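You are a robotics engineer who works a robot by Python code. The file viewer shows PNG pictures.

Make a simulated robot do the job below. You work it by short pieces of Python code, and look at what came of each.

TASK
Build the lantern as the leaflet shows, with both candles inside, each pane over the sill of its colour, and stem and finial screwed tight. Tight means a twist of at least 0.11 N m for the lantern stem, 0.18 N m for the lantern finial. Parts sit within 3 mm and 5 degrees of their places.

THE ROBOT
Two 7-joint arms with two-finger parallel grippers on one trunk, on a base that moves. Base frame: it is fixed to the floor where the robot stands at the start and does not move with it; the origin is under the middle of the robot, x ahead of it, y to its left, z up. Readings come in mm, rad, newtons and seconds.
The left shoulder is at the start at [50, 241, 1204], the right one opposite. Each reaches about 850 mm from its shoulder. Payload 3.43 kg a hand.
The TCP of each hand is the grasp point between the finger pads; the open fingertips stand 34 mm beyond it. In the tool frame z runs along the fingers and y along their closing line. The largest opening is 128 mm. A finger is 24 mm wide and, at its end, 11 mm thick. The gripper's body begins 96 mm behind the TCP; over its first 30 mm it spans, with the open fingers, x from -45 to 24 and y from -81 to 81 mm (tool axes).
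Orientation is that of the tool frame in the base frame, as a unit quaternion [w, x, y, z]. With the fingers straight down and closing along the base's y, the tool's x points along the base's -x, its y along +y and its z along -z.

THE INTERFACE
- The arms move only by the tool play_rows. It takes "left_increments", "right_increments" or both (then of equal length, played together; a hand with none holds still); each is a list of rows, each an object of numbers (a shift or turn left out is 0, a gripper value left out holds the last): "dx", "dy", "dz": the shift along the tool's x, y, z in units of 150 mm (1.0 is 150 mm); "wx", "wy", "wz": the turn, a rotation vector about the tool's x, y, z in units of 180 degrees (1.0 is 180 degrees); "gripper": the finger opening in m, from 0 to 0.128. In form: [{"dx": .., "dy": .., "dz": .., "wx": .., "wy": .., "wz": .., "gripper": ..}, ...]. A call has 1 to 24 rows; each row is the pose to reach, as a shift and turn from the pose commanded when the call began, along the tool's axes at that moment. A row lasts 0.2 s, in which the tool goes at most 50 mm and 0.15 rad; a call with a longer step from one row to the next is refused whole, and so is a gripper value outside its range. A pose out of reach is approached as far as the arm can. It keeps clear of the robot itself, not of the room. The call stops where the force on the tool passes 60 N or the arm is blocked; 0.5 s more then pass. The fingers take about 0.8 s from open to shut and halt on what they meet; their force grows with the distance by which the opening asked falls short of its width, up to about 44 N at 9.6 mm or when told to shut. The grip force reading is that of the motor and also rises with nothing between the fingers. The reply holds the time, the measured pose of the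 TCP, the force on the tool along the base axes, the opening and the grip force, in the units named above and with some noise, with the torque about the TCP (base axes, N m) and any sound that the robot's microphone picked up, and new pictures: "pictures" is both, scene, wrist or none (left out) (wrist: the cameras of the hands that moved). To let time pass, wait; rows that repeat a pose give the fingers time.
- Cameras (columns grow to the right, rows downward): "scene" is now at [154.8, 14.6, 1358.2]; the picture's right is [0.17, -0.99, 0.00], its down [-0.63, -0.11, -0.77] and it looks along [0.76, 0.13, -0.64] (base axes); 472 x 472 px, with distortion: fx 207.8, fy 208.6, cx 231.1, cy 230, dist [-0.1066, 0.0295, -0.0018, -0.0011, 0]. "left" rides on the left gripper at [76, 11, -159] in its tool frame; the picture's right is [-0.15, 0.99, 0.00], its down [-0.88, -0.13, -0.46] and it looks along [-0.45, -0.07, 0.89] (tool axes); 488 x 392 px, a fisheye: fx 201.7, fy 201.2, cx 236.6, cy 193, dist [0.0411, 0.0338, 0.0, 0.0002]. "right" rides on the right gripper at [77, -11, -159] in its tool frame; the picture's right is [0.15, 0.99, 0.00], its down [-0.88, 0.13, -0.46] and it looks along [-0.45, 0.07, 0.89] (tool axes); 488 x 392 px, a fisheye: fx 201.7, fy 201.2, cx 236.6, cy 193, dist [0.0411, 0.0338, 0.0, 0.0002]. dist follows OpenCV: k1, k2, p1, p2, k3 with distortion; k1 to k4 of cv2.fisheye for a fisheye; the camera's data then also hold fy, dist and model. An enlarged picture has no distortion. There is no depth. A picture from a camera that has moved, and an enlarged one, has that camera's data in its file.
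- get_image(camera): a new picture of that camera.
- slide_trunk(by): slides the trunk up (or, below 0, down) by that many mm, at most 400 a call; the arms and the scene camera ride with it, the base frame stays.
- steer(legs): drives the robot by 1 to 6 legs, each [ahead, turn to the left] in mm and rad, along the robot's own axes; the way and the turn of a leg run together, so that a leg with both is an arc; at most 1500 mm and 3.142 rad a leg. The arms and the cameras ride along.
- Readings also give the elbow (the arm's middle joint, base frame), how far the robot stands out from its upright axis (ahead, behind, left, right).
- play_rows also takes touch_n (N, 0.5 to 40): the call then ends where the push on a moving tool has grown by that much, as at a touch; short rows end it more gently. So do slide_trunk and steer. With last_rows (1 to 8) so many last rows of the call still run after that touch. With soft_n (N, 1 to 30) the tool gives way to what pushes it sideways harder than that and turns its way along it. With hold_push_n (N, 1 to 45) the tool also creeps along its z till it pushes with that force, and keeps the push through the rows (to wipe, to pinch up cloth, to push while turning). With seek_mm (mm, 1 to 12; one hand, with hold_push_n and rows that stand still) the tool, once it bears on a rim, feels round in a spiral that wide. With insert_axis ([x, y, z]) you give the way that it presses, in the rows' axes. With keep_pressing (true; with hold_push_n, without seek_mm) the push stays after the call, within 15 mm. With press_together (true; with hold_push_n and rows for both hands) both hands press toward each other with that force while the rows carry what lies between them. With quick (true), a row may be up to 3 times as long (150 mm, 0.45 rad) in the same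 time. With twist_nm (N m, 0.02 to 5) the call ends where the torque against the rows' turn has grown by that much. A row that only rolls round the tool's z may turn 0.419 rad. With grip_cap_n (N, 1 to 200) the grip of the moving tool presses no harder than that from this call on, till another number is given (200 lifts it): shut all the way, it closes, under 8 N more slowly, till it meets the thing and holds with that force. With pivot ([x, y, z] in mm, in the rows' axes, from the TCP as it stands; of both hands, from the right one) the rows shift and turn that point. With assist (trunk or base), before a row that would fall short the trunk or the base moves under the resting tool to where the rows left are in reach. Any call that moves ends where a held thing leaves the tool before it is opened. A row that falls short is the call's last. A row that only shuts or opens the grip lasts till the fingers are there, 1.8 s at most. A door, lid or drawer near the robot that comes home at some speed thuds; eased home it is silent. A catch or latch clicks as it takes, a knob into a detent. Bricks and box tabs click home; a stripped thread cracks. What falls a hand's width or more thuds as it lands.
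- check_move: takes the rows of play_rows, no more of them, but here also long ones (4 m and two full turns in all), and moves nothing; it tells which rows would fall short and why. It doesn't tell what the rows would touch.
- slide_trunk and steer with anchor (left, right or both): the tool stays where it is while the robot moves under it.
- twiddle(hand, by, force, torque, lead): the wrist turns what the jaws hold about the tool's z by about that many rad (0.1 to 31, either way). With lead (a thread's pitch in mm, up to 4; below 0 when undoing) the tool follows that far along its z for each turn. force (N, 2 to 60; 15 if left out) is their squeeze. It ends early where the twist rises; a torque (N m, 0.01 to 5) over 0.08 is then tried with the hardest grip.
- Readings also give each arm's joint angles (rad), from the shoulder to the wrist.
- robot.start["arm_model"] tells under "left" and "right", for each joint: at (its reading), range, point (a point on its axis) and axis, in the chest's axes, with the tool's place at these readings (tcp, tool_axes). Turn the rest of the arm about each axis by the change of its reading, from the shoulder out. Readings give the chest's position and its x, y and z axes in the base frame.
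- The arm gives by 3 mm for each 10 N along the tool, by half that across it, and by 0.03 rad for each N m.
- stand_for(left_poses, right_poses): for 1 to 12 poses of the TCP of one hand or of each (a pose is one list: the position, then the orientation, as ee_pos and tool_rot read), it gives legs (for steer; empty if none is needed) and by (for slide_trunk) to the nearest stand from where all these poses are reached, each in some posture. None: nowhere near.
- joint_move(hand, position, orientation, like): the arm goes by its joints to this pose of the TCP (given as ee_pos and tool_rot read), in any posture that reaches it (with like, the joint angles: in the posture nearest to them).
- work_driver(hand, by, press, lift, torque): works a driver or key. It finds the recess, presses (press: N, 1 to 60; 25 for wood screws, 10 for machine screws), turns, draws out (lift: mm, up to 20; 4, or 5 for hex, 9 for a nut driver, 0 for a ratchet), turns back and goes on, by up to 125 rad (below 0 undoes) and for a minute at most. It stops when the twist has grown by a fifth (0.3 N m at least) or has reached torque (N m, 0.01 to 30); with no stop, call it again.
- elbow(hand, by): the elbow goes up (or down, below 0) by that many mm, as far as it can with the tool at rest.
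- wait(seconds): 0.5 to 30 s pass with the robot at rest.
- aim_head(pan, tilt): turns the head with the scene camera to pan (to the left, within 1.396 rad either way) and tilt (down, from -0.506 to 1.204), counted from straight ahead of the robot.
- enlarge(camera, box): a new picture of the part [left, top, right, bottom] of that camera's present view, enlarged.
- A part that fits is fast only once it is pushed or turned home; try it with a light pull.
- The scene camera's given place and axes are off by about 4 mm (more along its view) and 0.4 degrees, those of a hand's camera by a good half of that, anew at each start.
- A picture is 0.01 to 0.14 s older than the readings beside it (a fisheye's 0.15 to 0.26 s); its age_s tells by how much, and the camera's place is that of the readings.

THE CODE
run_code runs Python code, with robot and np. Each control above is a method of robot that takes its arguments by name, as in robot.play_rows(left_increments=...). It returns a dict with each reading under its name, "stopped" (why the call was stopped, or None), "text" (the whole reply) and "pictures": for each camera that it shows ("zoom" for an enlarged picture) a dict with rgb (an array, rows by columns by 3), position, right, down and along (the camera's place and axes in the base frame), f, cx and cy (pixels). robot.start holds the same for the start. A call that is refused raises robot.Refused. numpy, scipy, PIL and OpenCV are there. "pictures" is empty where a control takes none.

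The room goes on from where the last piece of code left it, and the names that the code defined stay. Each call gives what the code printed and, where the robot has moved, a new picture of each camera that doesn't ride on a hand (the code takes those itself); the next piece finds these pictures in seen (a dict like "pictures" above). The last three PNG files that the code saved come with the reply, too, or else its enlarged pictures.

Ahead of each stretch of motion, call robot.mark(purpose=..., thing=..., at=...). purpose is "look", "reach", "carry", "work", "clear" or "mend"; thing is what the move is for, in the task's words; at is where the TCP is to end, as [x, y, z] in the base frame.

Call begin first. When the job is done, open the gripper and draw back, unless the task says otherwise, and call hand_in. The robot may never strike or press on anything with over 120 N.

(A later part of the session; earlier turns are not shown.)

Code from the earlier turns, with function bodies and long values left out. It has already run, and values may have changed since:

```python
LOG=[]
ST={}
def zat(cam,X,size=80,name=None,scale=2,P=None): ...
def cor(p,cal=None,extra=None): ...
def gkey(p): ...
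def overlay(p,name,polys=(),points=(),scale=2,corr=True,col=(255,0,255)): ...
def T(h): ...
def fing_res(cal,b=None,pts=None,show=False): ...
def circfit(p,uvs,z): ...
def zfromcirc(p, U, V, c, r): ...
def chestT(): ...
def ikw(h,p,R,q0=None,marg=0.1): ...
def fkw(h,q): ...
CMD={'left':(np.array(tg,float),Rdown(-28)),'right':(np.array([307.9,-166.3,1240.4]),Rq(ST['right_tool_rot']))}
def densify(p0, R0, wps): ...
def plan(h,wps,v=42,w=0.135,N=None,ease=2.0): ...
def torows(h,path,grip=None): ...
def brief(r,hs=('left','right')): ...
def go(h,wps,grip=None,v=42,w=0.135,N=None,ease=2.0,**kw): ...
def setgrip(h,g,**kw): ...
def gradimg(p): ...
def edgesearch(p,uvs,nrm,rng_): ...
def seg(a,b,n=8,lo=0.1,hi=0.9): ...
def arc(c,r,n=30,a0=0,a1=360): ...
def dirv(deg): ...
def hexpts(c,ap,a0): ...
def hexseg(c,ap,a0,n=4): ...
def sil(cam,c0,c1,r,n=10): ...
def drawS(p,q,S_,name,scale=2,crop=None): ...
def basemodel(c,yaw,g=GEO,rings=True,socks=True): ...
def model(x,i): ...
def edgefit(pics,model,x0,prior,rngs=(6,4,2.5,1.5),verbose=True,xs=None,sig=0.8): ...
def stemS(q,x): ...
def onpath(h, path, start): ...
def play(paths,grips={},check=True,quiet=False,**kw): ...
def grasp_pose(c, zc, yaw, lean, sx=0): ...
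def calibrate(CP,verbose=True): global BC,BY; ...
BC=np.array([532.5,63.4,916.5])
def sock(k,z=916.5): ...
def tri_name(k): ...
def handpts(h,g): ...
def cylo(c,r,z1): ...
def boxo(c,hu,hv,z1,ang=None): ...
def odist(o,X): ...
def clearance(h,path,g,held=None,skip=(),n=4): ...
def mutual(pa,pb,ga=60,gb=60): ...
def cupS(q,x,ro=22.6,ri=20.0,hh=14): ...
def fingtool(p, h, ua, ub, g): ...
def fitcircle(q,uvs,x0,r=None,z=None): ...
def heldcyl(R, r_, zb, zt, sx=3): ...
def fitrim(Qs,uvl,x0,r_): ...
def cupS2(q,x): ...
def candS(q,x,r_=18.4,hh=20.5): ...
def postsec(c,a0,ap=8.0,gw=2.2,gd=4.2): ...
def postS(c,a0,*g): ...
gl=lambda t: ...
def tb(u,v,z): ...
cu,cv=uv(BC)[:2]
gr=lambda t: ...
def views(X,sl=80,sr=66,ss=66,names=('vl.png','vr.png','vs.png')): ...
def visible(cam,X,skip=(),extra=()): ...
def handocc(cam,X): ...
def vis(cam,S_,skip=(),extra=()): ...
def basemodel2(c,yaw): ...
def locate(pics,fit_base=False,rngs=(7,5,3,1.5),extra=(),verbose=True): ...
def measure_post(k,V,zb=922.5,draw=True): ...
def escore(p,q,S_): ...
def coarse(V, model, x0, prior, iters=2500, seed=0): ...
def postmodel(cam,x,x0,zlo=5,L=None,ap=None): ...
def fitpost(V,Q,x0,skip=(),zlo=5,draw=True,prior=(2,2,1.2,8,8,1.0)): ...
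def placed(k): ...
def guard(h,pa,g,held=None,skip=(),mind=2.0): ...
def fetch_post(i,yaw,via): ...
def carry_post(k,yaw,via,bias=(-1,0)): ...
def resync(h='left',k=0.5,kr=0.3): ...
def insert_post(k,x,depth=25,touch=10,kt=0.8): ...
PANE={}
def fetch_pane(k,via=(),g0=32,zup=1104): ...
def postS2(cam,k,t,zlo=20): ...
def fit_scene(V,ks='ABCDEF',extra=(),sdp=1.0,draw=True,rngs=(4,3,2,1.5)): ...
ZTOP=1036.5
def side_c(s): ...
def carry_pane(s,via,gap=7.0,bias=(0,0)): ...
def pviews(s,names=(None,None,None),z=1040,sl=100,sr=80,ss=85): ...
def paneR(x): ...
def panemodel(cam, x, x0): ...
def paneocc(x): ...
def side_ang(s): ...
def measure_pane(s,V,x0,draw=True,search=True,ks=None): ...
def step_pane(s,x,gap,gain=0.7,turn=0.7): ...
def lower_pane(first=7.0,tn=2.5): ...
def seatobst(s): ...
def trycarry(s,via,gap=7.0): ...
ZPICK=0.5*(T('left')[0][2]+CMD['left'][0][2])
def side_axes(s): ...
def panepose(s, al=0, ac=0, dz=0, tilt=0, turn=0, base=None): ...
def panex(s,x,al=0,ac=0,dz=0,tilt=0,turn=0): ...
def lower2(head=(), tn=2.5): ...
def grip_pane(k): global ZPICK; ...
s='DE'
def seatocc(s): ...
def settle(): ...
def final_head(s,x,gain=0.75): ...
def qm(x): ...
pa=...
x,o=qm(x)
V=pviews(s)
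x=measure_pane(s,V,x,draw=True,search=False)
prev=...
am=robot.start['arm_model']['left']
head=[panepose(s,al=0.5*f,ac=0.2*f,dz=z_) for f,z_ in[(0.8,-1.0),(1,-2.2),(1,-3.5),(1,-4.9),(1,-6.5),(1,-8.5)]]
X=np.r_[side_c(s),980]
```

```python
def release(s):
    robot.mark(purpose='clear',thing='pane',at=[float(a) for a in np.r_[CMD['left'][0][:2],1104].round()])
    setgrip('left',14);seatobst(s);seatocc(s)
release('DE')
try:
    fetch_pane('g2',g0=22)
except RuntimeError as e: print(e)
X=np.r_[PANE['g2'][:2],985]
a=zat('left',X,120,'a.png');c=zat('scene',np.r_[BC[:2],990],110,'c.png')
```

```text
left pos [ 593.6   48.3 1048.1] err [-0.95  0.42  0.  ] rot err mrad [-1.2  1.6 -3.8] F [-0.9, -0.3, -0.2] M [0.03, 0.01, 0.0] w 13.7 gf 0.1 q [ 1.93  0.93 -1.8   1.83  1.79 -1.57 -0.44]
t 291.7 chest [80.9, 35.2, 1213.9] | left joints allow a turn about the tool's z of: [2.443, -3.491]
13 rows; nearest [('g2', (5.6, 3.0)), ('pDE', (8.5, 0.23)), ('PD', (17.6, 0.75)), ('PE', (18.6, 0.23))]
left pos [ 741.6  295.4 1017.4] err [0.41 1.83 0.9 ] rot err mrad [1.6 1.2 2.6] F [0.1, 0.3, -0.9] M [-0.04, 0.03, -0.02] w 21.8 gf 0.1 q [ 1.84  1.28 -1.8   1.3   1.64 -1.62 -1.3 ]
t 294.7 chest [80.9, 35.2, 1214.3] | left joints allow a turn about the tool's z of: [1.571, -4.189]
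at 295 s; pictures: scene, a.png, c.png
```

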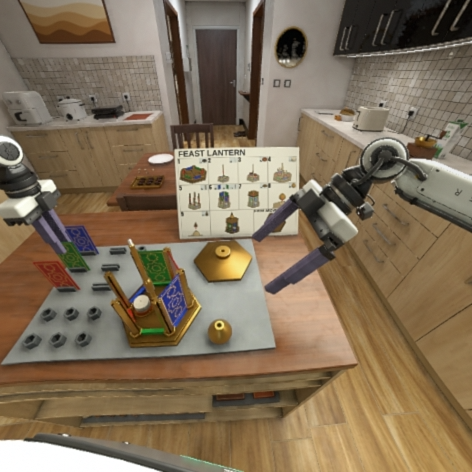

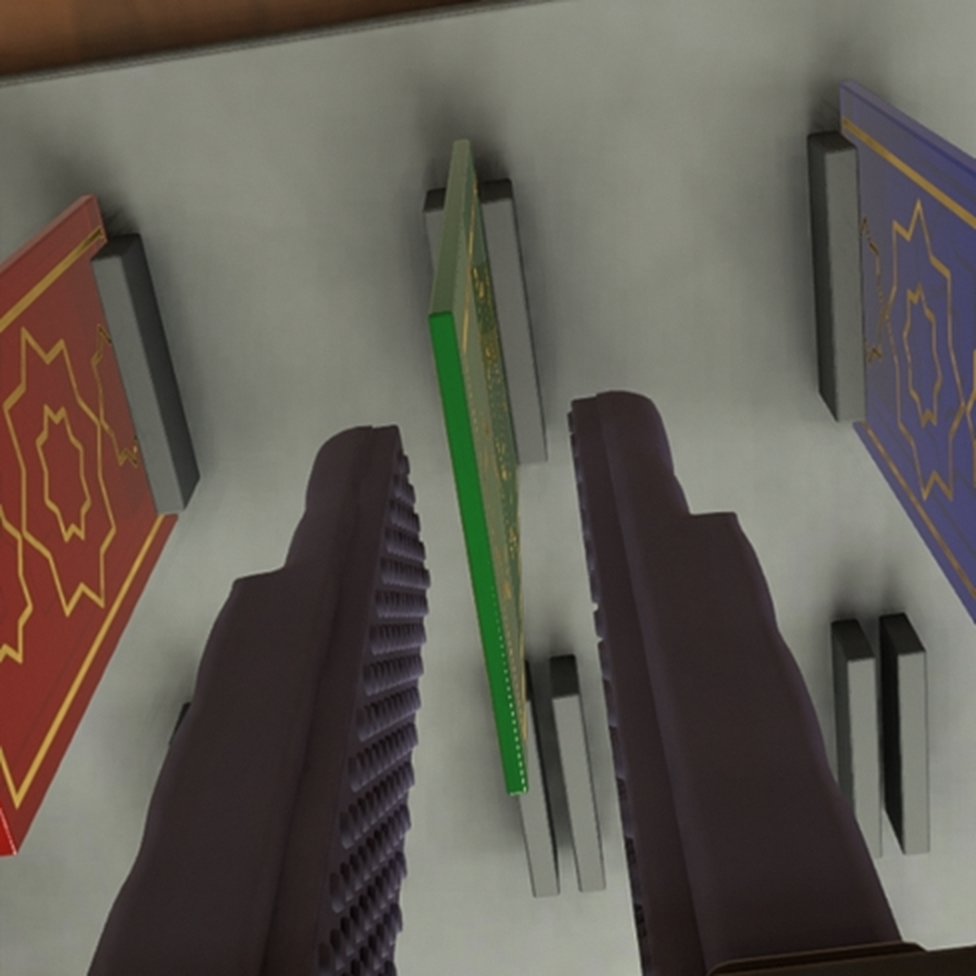

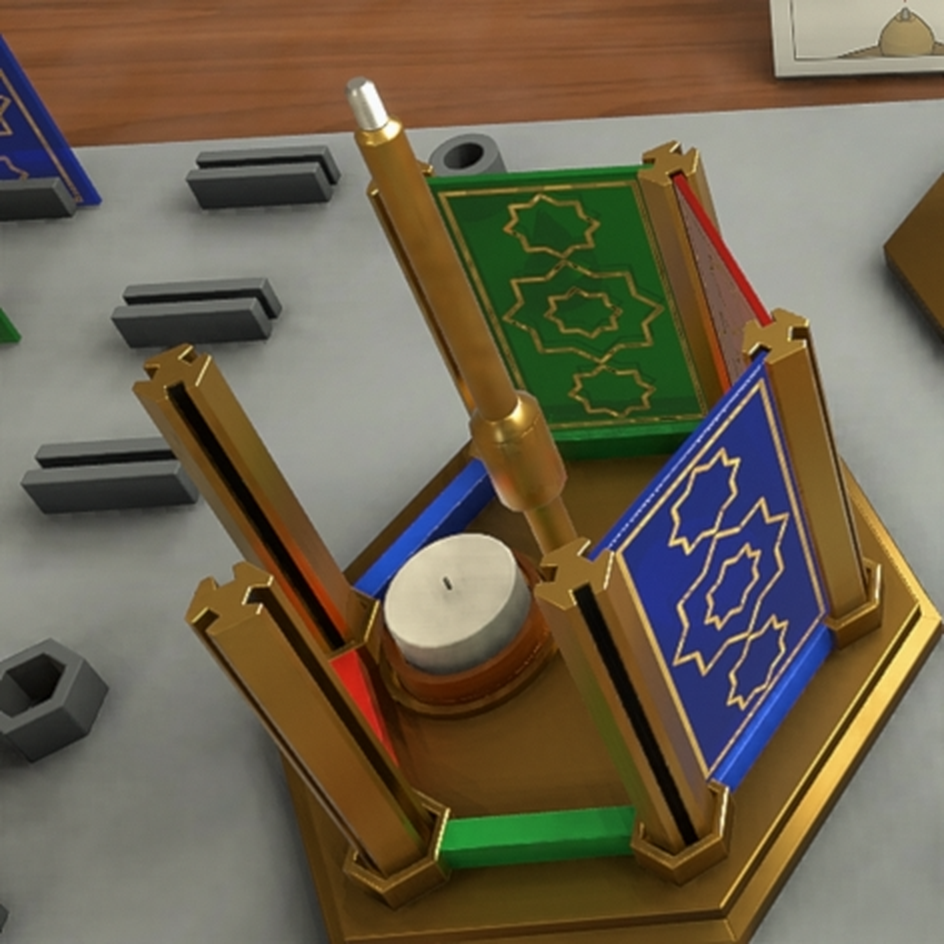

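```python
grip_pane('g2')
s='AB'
carry_pane(s,[]);settle()
V=pviews(s)
x=measure_pane(s,V,[*side_c(s),ZTOP+6,side_ang(s),0,0])
HIST=[]
def rec(s,x):
    # offset of the pane's foot from where the command puts it
    p,R=CMD['left'];HIST.append(x[:2]-(p+R@[0,0,ZPICK-887.0])[:2]);print('bias',np.round(HIST,2).tolist())
rec(s,x)
```

```text
left pos [ 741.4  293.8 1016.2] err [ 0.21  0.23 -0.3 ] rot err mrad [1.9 4.  2.6] F [-1.0, -0.6, -0.4] M [0.05, 0.07, -0.03] w 1.6 gf 43.9 q [ 1.87  1.27 -1.85  1.31  1.66 -1.6  -1.3 ]
t 295.9 chest [81.1, 34.4, 1214.8] | left joints allow a turn about the tool's z of: [1.571, -4.189]
ZPICK 1016.35
17 rows; nearest [('PA', (5.2, 3.0)), ('PB', (5.2, 3.0)), ('pAF', (10.0, 3.0)), ('PC', (20.3, 1.78))]
left pos [ 470.9   78.9 1172.7] err [ 1.14 -0.46 -0.3 ] rot err mrad [0.4 2.8 2.6] F [-0.5, -0.4, -0.5] M [-0.03, 0.01, 0.0] w 1.6 gf 44.1 q [ 2.3   0.98 -1.7   2.11  2.17 -1.77 -0.15]
t 299.7 chest [81.9, 35.6, 1214.0] | left joints allow a turn about the tool's z of: [2.967, -3.491]
edges [70, 40, 83] median res px 0.20
 corner at A: across 1.55, room along -0.49, height 6.90
 corner at B: across 1.52, room along 1.52, height 6.91
 pane centre offset [ 1.24 -1.36] along 1.00 across 1.54 turn 0.03 deg tilts [ 2.6  -2.21] span 75.13
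bias [[1.28, -1.3]]
at 300 s; pictures: scene, o0.png, o1.png, o2.png
```

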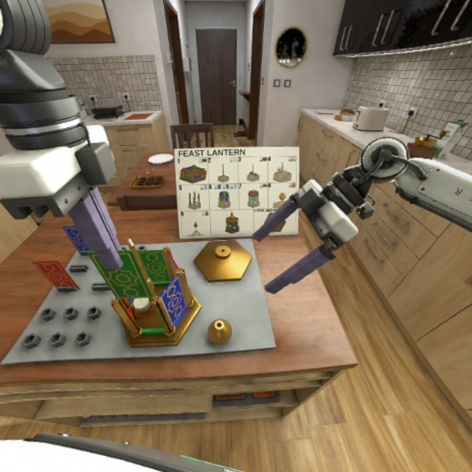

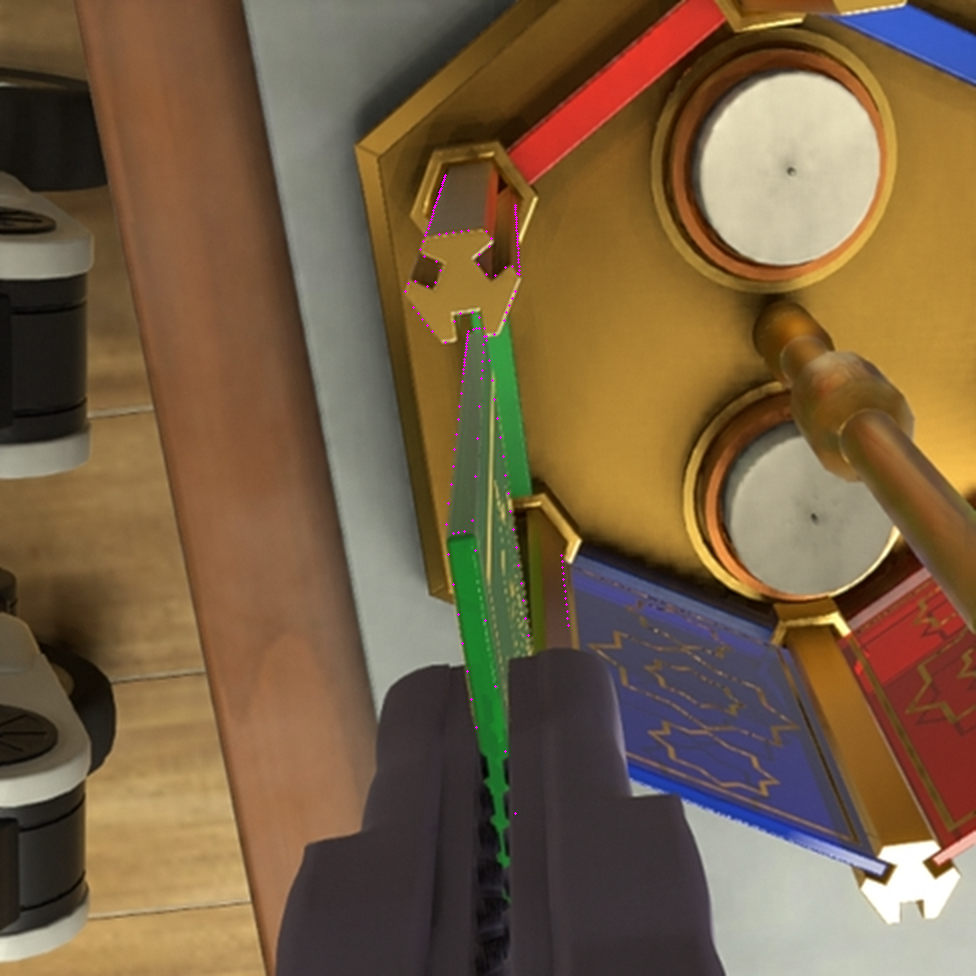

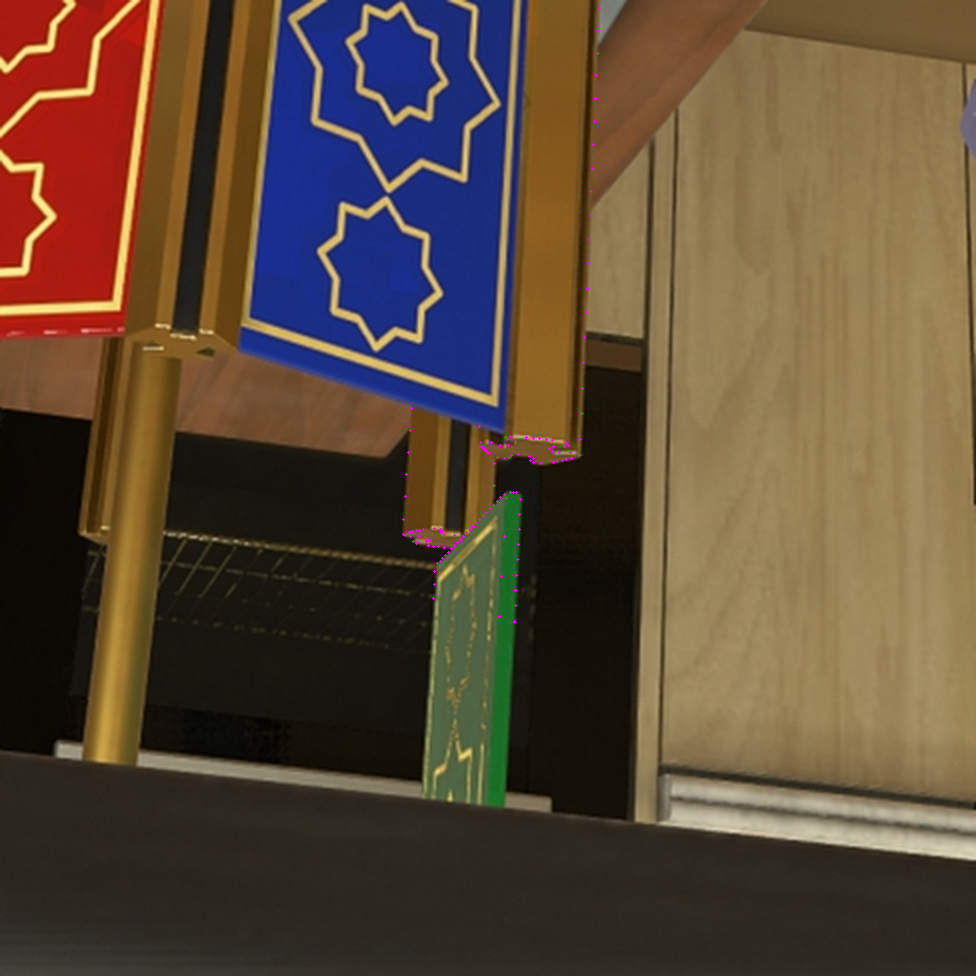

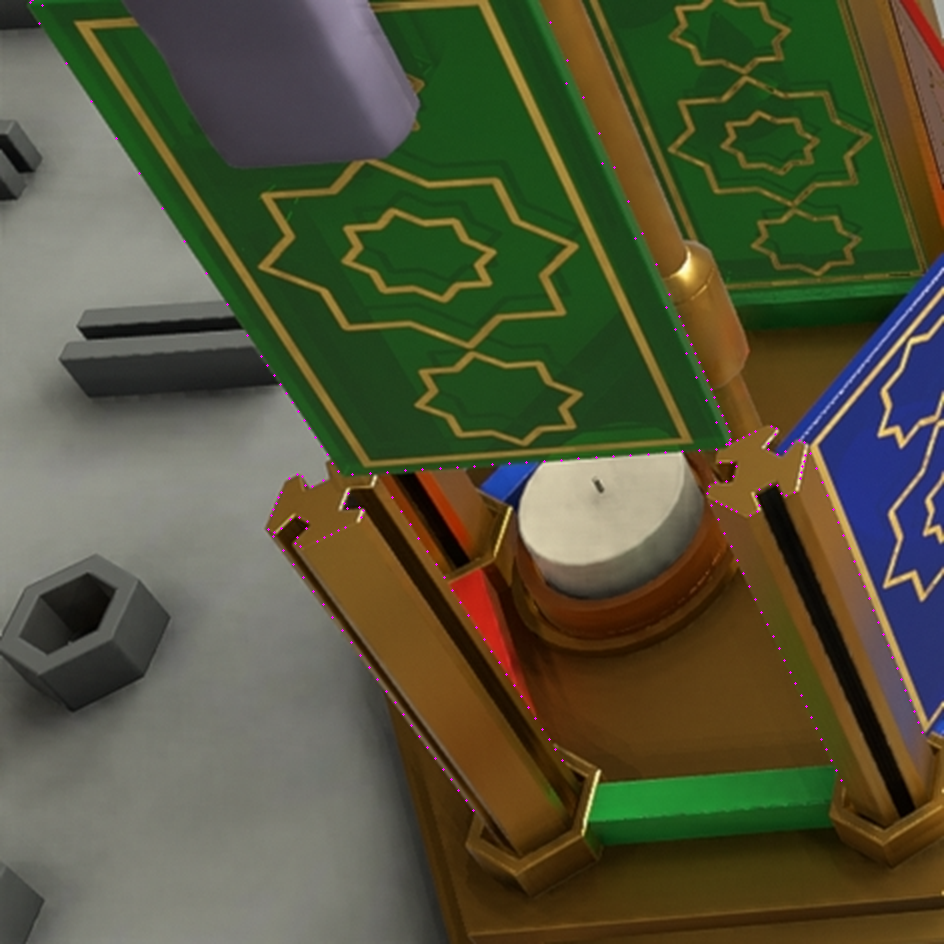

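```python
x2=step_pane(s,x,gap=2.8,gain=0.87);settle()
V=pviews(s)
x=measure_pane(s,V,x2);rec(s,x)
```

```text
left pos [ 469.4   80.5 1167.9] err [ 0.71 -0.04 -0.83] rot err mrad [1.6 1.2 2.9] F [0.8, 0.6, 0.0] M [-0.03, 0.03, -0.01] w 1.6 gf 43.4 q [ 2.29  0.99 -1.7   2.13  2.17 -1.76 -0.14]
t 301.2 chest [81.9, 35.6, 1214.0] | left joints allow a turn about the tool's z of: [2.967, -3.491]
edges [69, 44, 94] median res px 0.23
 corner at A: across -0.30, room along 0.57, height 1.91
 corner at B: across -0.45, room along 0.53, height 1.85
 pane centre offset [-0.36  0.11] along -0.02 across -0.38 turn 0.13 deg tilts [ 0.81 -2.1 ] span 75.19
bias [[1.28, -1.3], [0.68, -0.99]]
at 302 s; pictures: scene, o0.png, o1.png, o2.png
```

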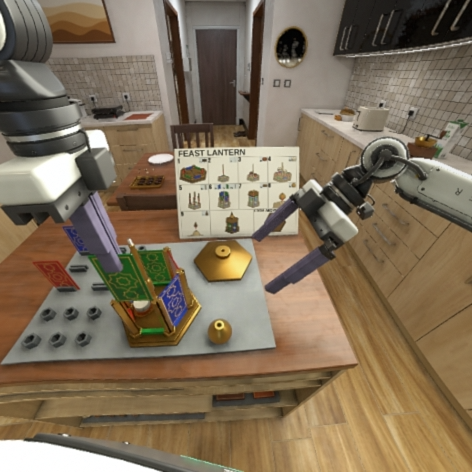

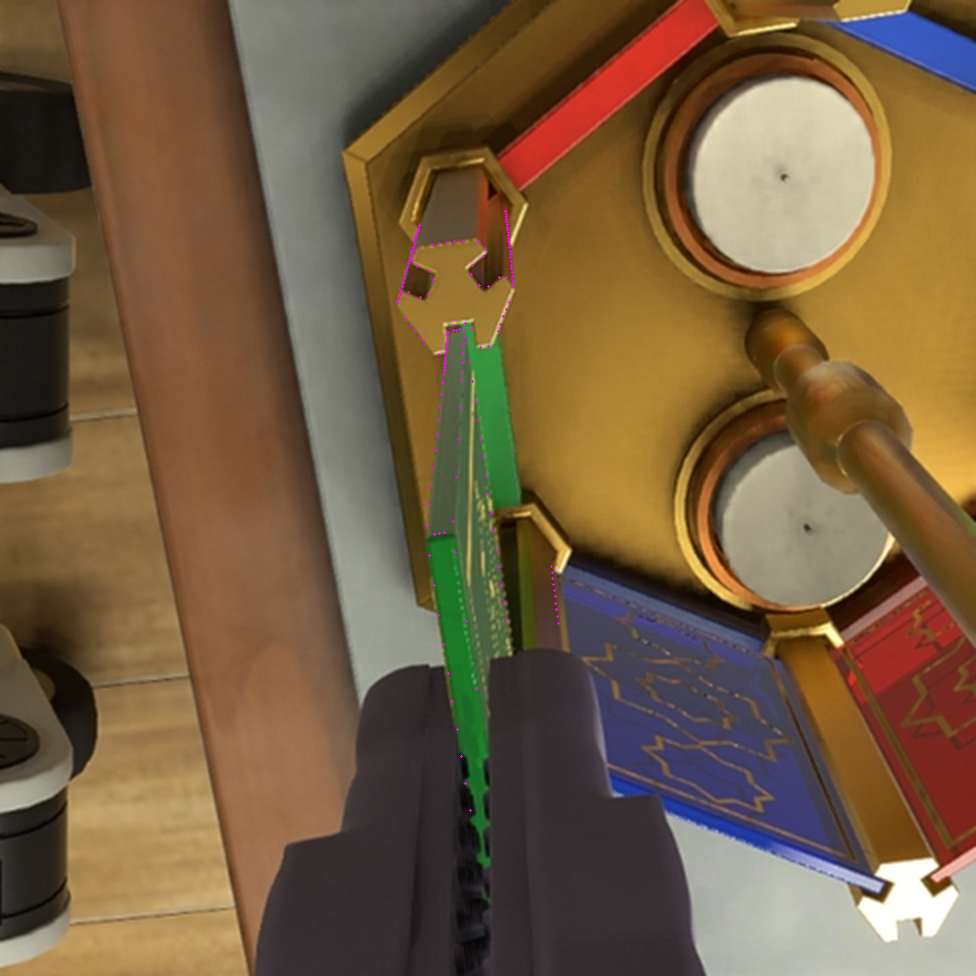

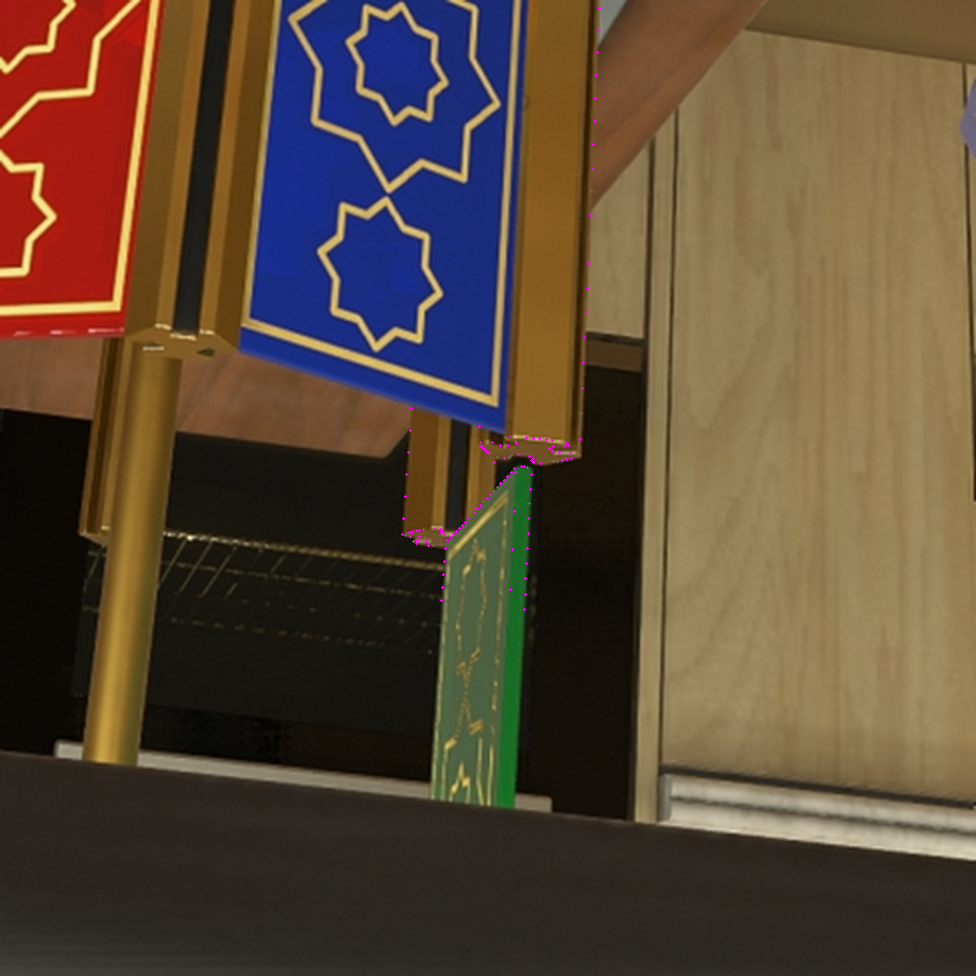

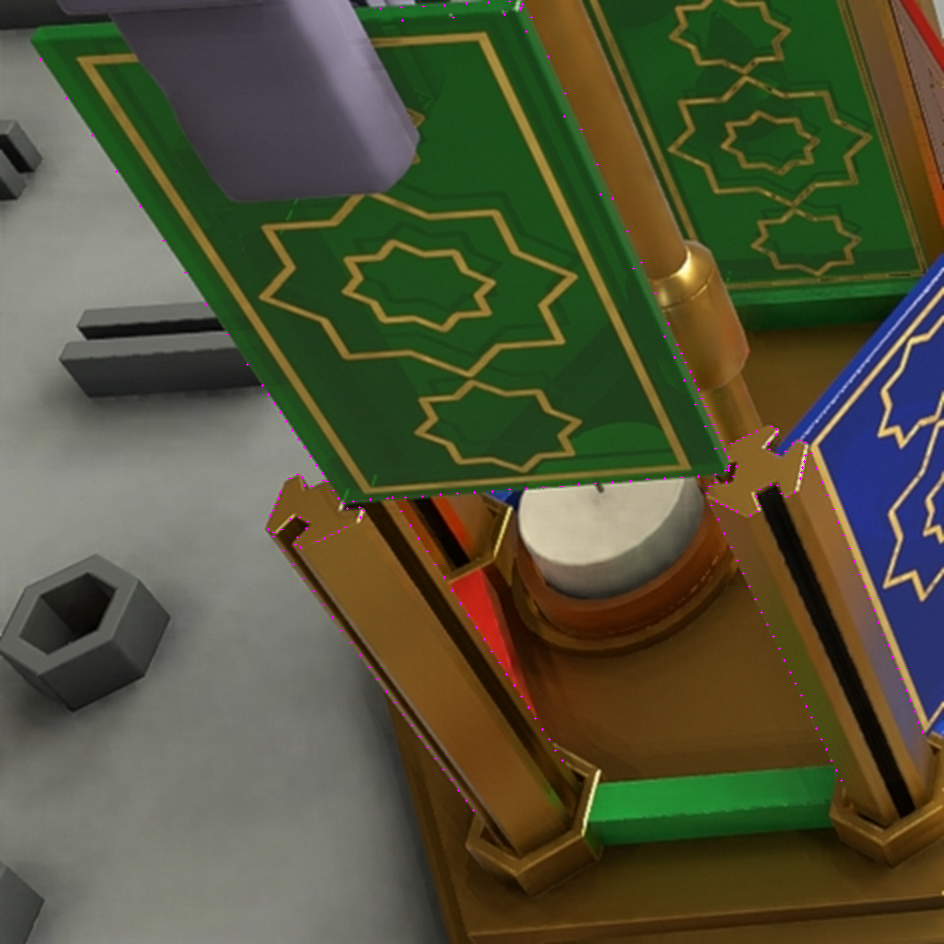

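```python
def mean_head(s,wl=0.6):
    b=wl*HIST[-1]+(1-wl)*np.mean(HIST[:-1],0);p,R=CMD['left'];d=np.r_[side_c(s)-((p+R@[0,0,ZPICK-887.0])[:2]+b),0];es,en=side_axes(s);print('trim',d@es,d@en)
    return [panepose(s,al=d@es*f,ac=d@en*f,dz=z_) for f,z_ in[(0.8,-1.0),(1,-2.2),(1,-3.5),(1,-4.9),(1,-6.5),(1,-8.5)]]
r=lower2(mean_head(s))
X=np.r_[side_c(s),980]
b=zat('scene',X,120,'b.png');c=zat('left',X,150,'c.png');a=zat('right',X,120,'a.png')
```

```text
trim -0.04167647303835108 0.11639090805026656
20 rows
left pos [ 468.1   79.5 1045.4] err [-0.71 -1.05  0.  ] rot err mrad [1.6 1.2 2.9] F [0.8, -0.1, -0.4] M [-0.02, -0.01, -0.03] w 1.6 gf 43.7 q [ 2.06  1.06 -1.84  2.33  1.85 -1.53 -0.09]
t 308.6 chest [79.8, 35.3, 1214.6] | left joints allow a turn about the tool's z of: [2.967, -3.142] ; stopped in row 19 (left hand): the force on the tool changed by as much as was asked; the commanded pose now lies on the row's line, as far along as the tool got
TCP [ 468.1   79.5 1045.4] expected 1045.85
at 309 s; pictures: scene, b.png, c.png, a.png
```

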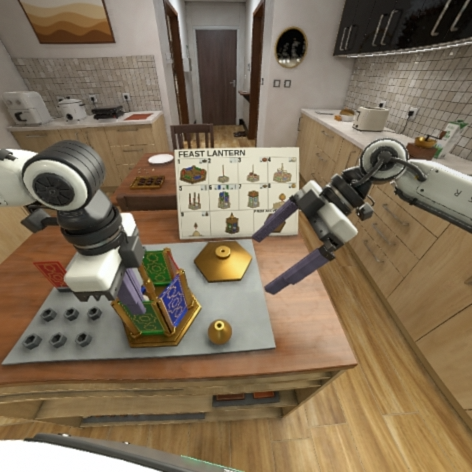

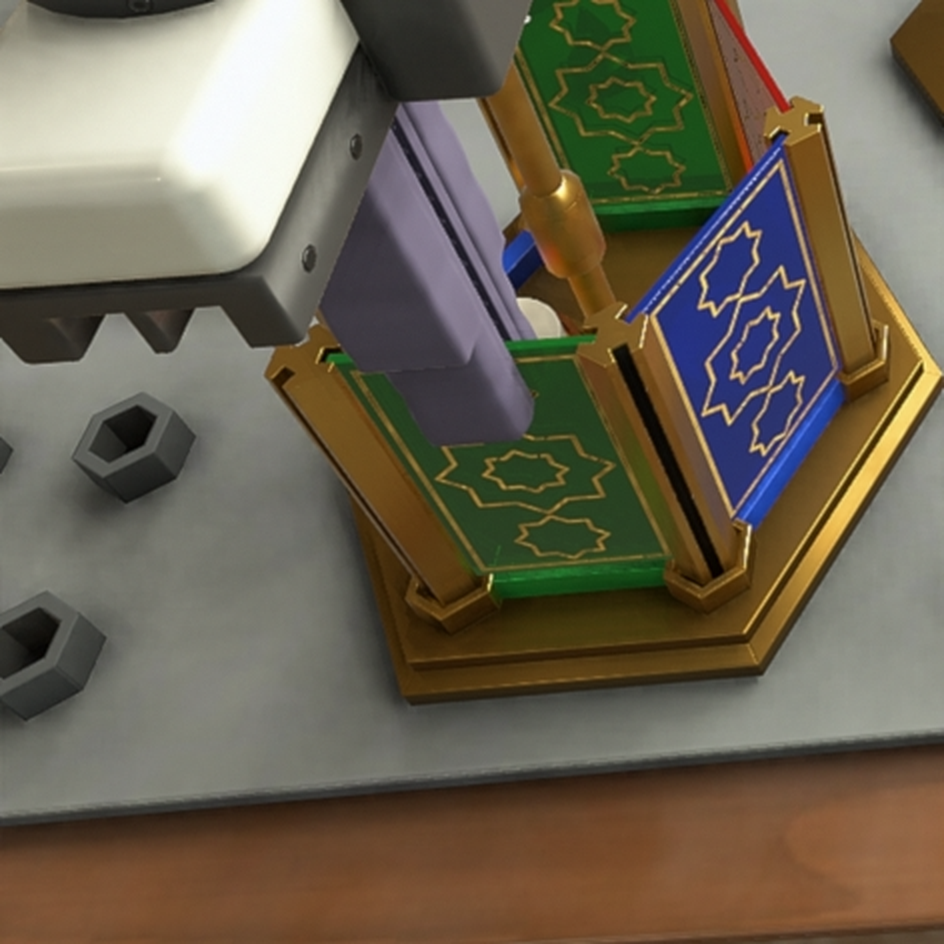

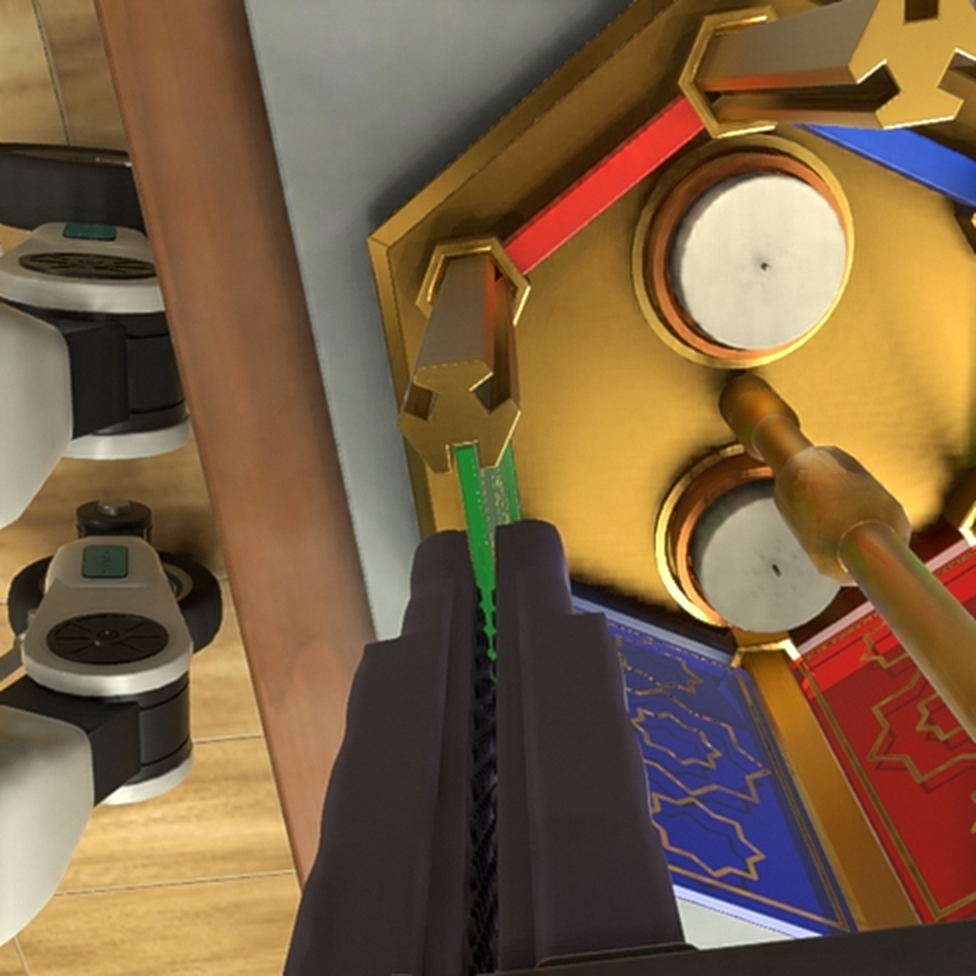

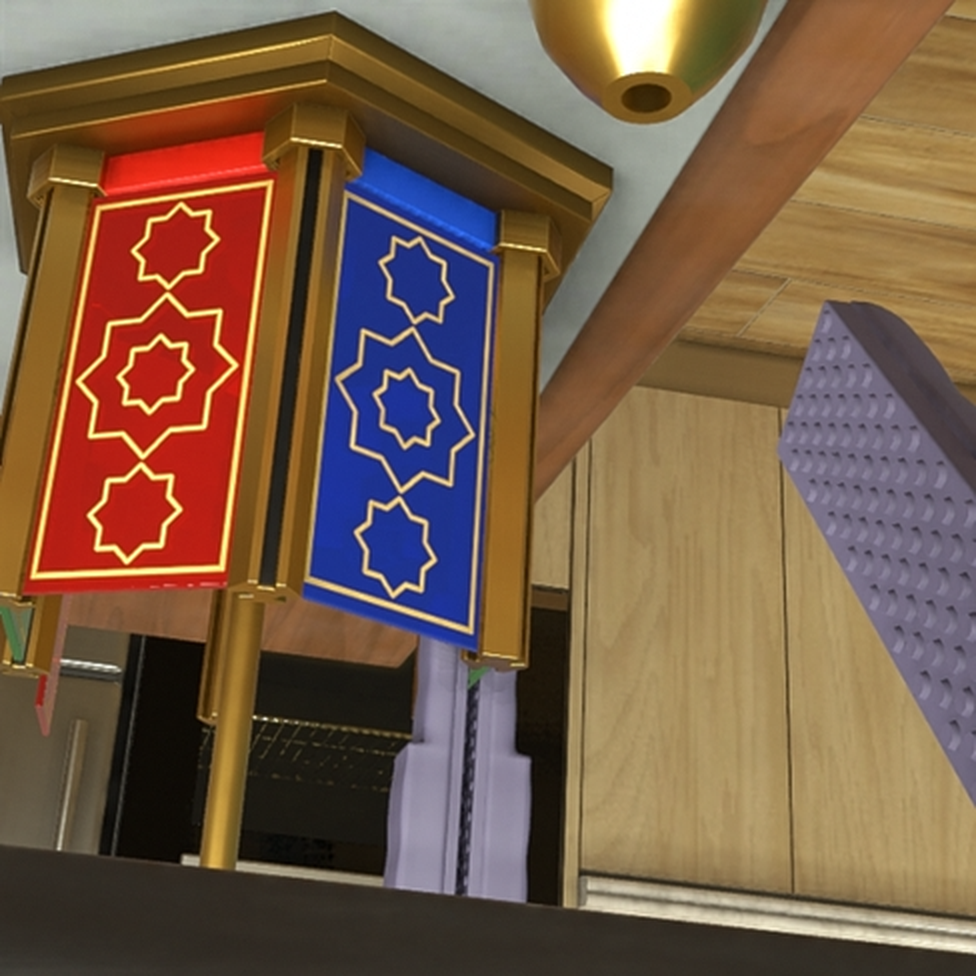

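```python
release('AB')
try:
    fetch_pane('b2',via=[(cu-35,cv+60)],g0=22)
except RuntimeError as e: print(e)
X=np.r_[PANE['b2'][:2],985]
a=zat('left',X,120,'a.png');c=zat('scene',np.r_[BC[:2],990],110,'c.png')
```

```text
left pos [ 468.1   79.5 1045.3] err [-0.71 -1.05 -0.1 ] rot err mrad [0.4 2.8 2.9] F [-0.1, 0.5, -0.5] M [-0.01, -0.01, 0.03] w 13.8 gf 0.1 q [ 2.06  1.06 -1.84  2.33  1.85 -1.53 -0.09]
t 309.4 chest [79.9, 35.2, 1214.7] | left joints allow a turn about the tool's z of: [2.967, -3.142]
16 rows; nearest [('b2', (5.3, 3.9)), ('pAB', (8.3, 0.22)), ('stem', (16.7, 0.22)), ('PB', (17.5, 0.71))]
left pos [ 810.7  274.6 1017.4] err [ 1.75 -1.6   0.9 ] rot err mrad [0.  0.  2.6] F [0.2, -0.7, -0.6] M [0.01, 0.0, 0.0] w 21.6 gf 0.0 q [ 1.8   0.99 -1.89  0.83  1.75 -1.57 -1.49]
t 312.9 chest [79.9, 35.4, 1214.7] | left joints allow a turn about the tool's z of: [1.396, -4.538]
at 313 s; pictures: scene, a.png, c.png
```

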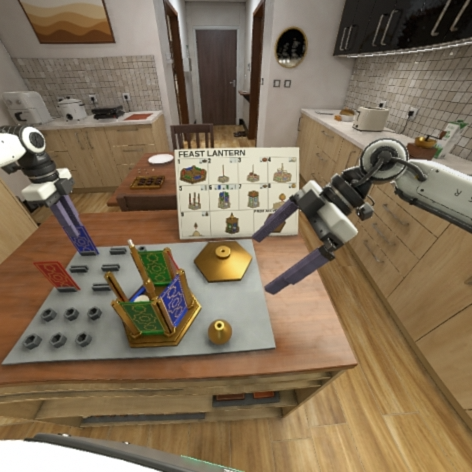

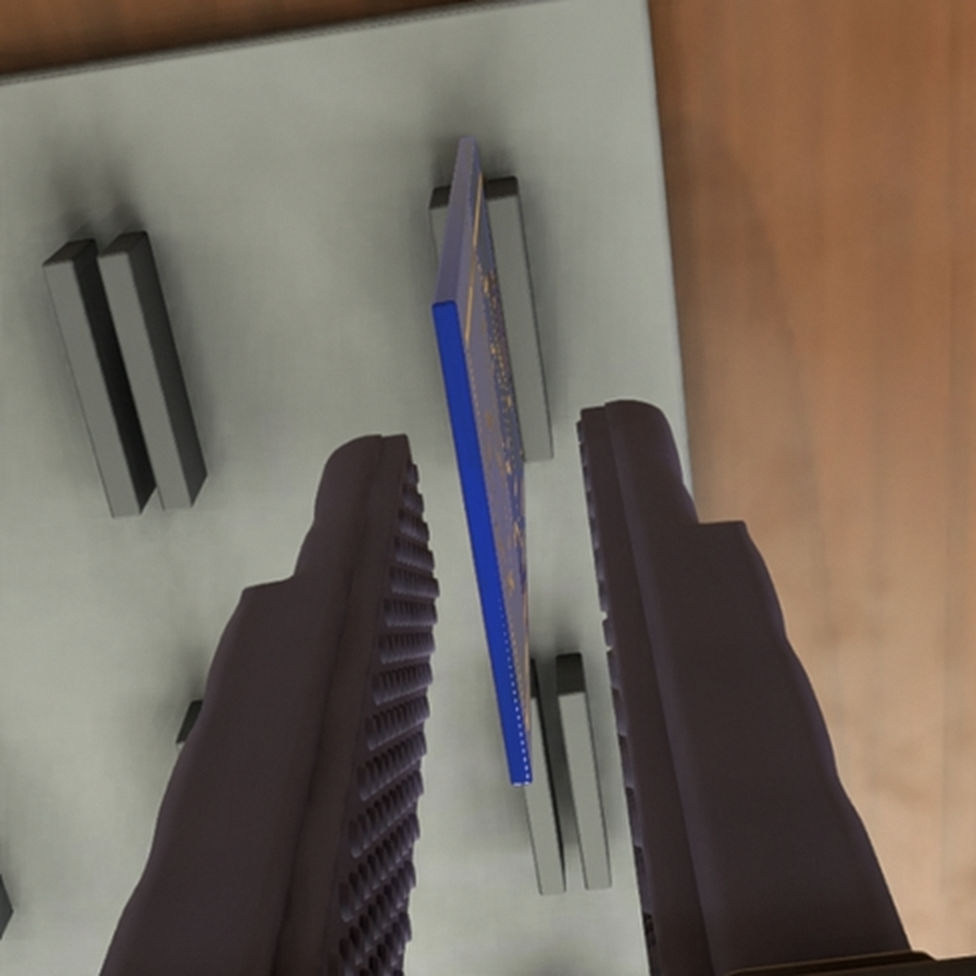

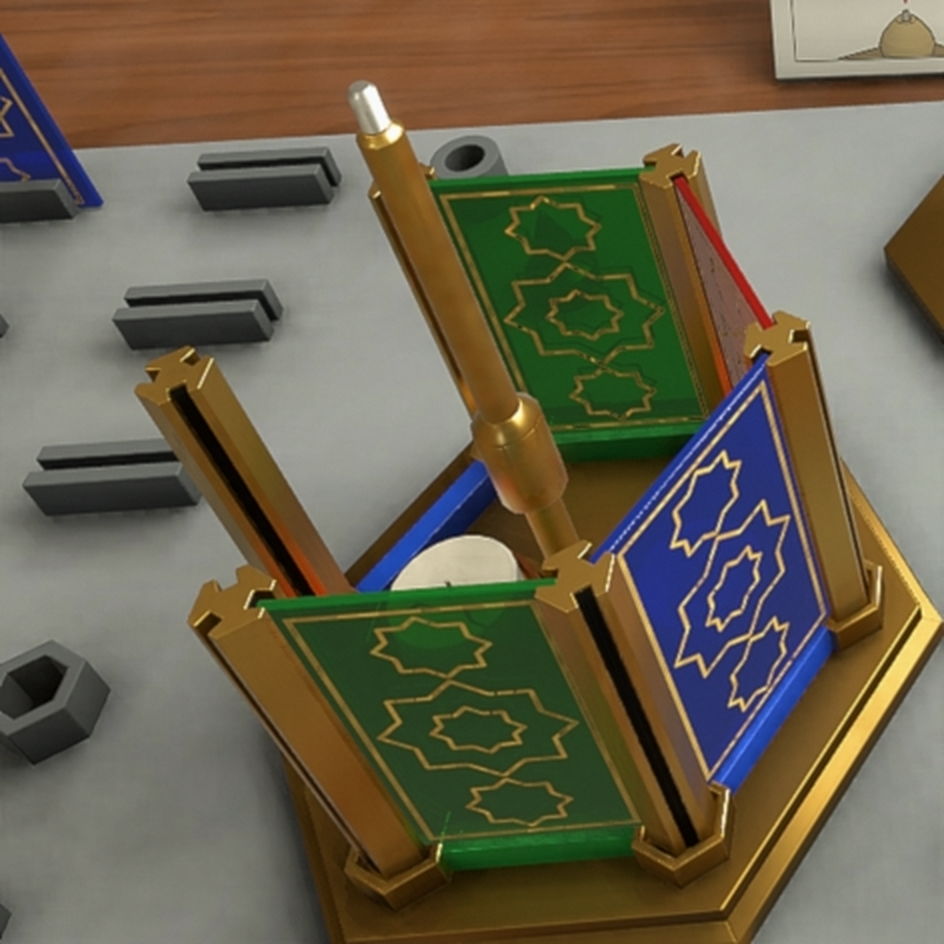

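```python
grip_pane('b2')
s='CD'
carry_pane(s,[],bias=(-1.0,0.8));settle()
V=pviews(s)
x=measure_pane(s,V,[*side_c(s),ZTOP+6.3,side_ang(s),0,0])
HIST=[];rec(s,x)
```

```text
left pos [ 808.8  275.2 1017.3] err [-0.15 -1.    0.8 ] rot err mrad [1.9 4.  2.6] F [-1.2, 0.3, 0.1] M [0.04, 0.11, -0.04] w 1.5 gf 44.0 q [ 1.8   0.99 -1.89  0.83  1.75 -1.57 -1.49]
t 314.1 chest [79.8, 35.3, 1214.7] | left joints allow a turn about the tool's z of: [1.396, -4.538]
ZPICK 1016.9
16 rows; nearest [('PD', (5.2, 3.0)), ('PC', (5.2, 3.0)), ('pDE', (10.7, 3.0)), ('stem', (48.0, 3.0))]
left pos [ 576.6  111.9 1171.7] err [-0.14  1.63 -1.3 ] rot err mrad [-0.8 -1.9  1.1] F [-0.7, -0.2, 0.8] M [0.01, 0.01, 0.01] w 1.5 gf 44.1 q [ 2.27  1.04 -1.82  1.83  2.   -1.83  0.53]
t 317.8 chest [79.9, 35.2, 1215.1] | left joints allow a turn about the tool's z of: [3.491, -2.618]
edges [66, 29, 76] median res px 0.21
 corner at C: across -0.24, room along -0.78, height 5.89
 corner at D: across -1.24, room along 1.37, height 6.03
 pane centre offset [-0.24  1.28] along 1.07 across -0.74 turn 0.87 deg tilts [1.93 2.24] span 74.68
bias [[0.74, 0.62]]
at 318 s; pictures: scene, o0.png, o1.png, o2.png
```

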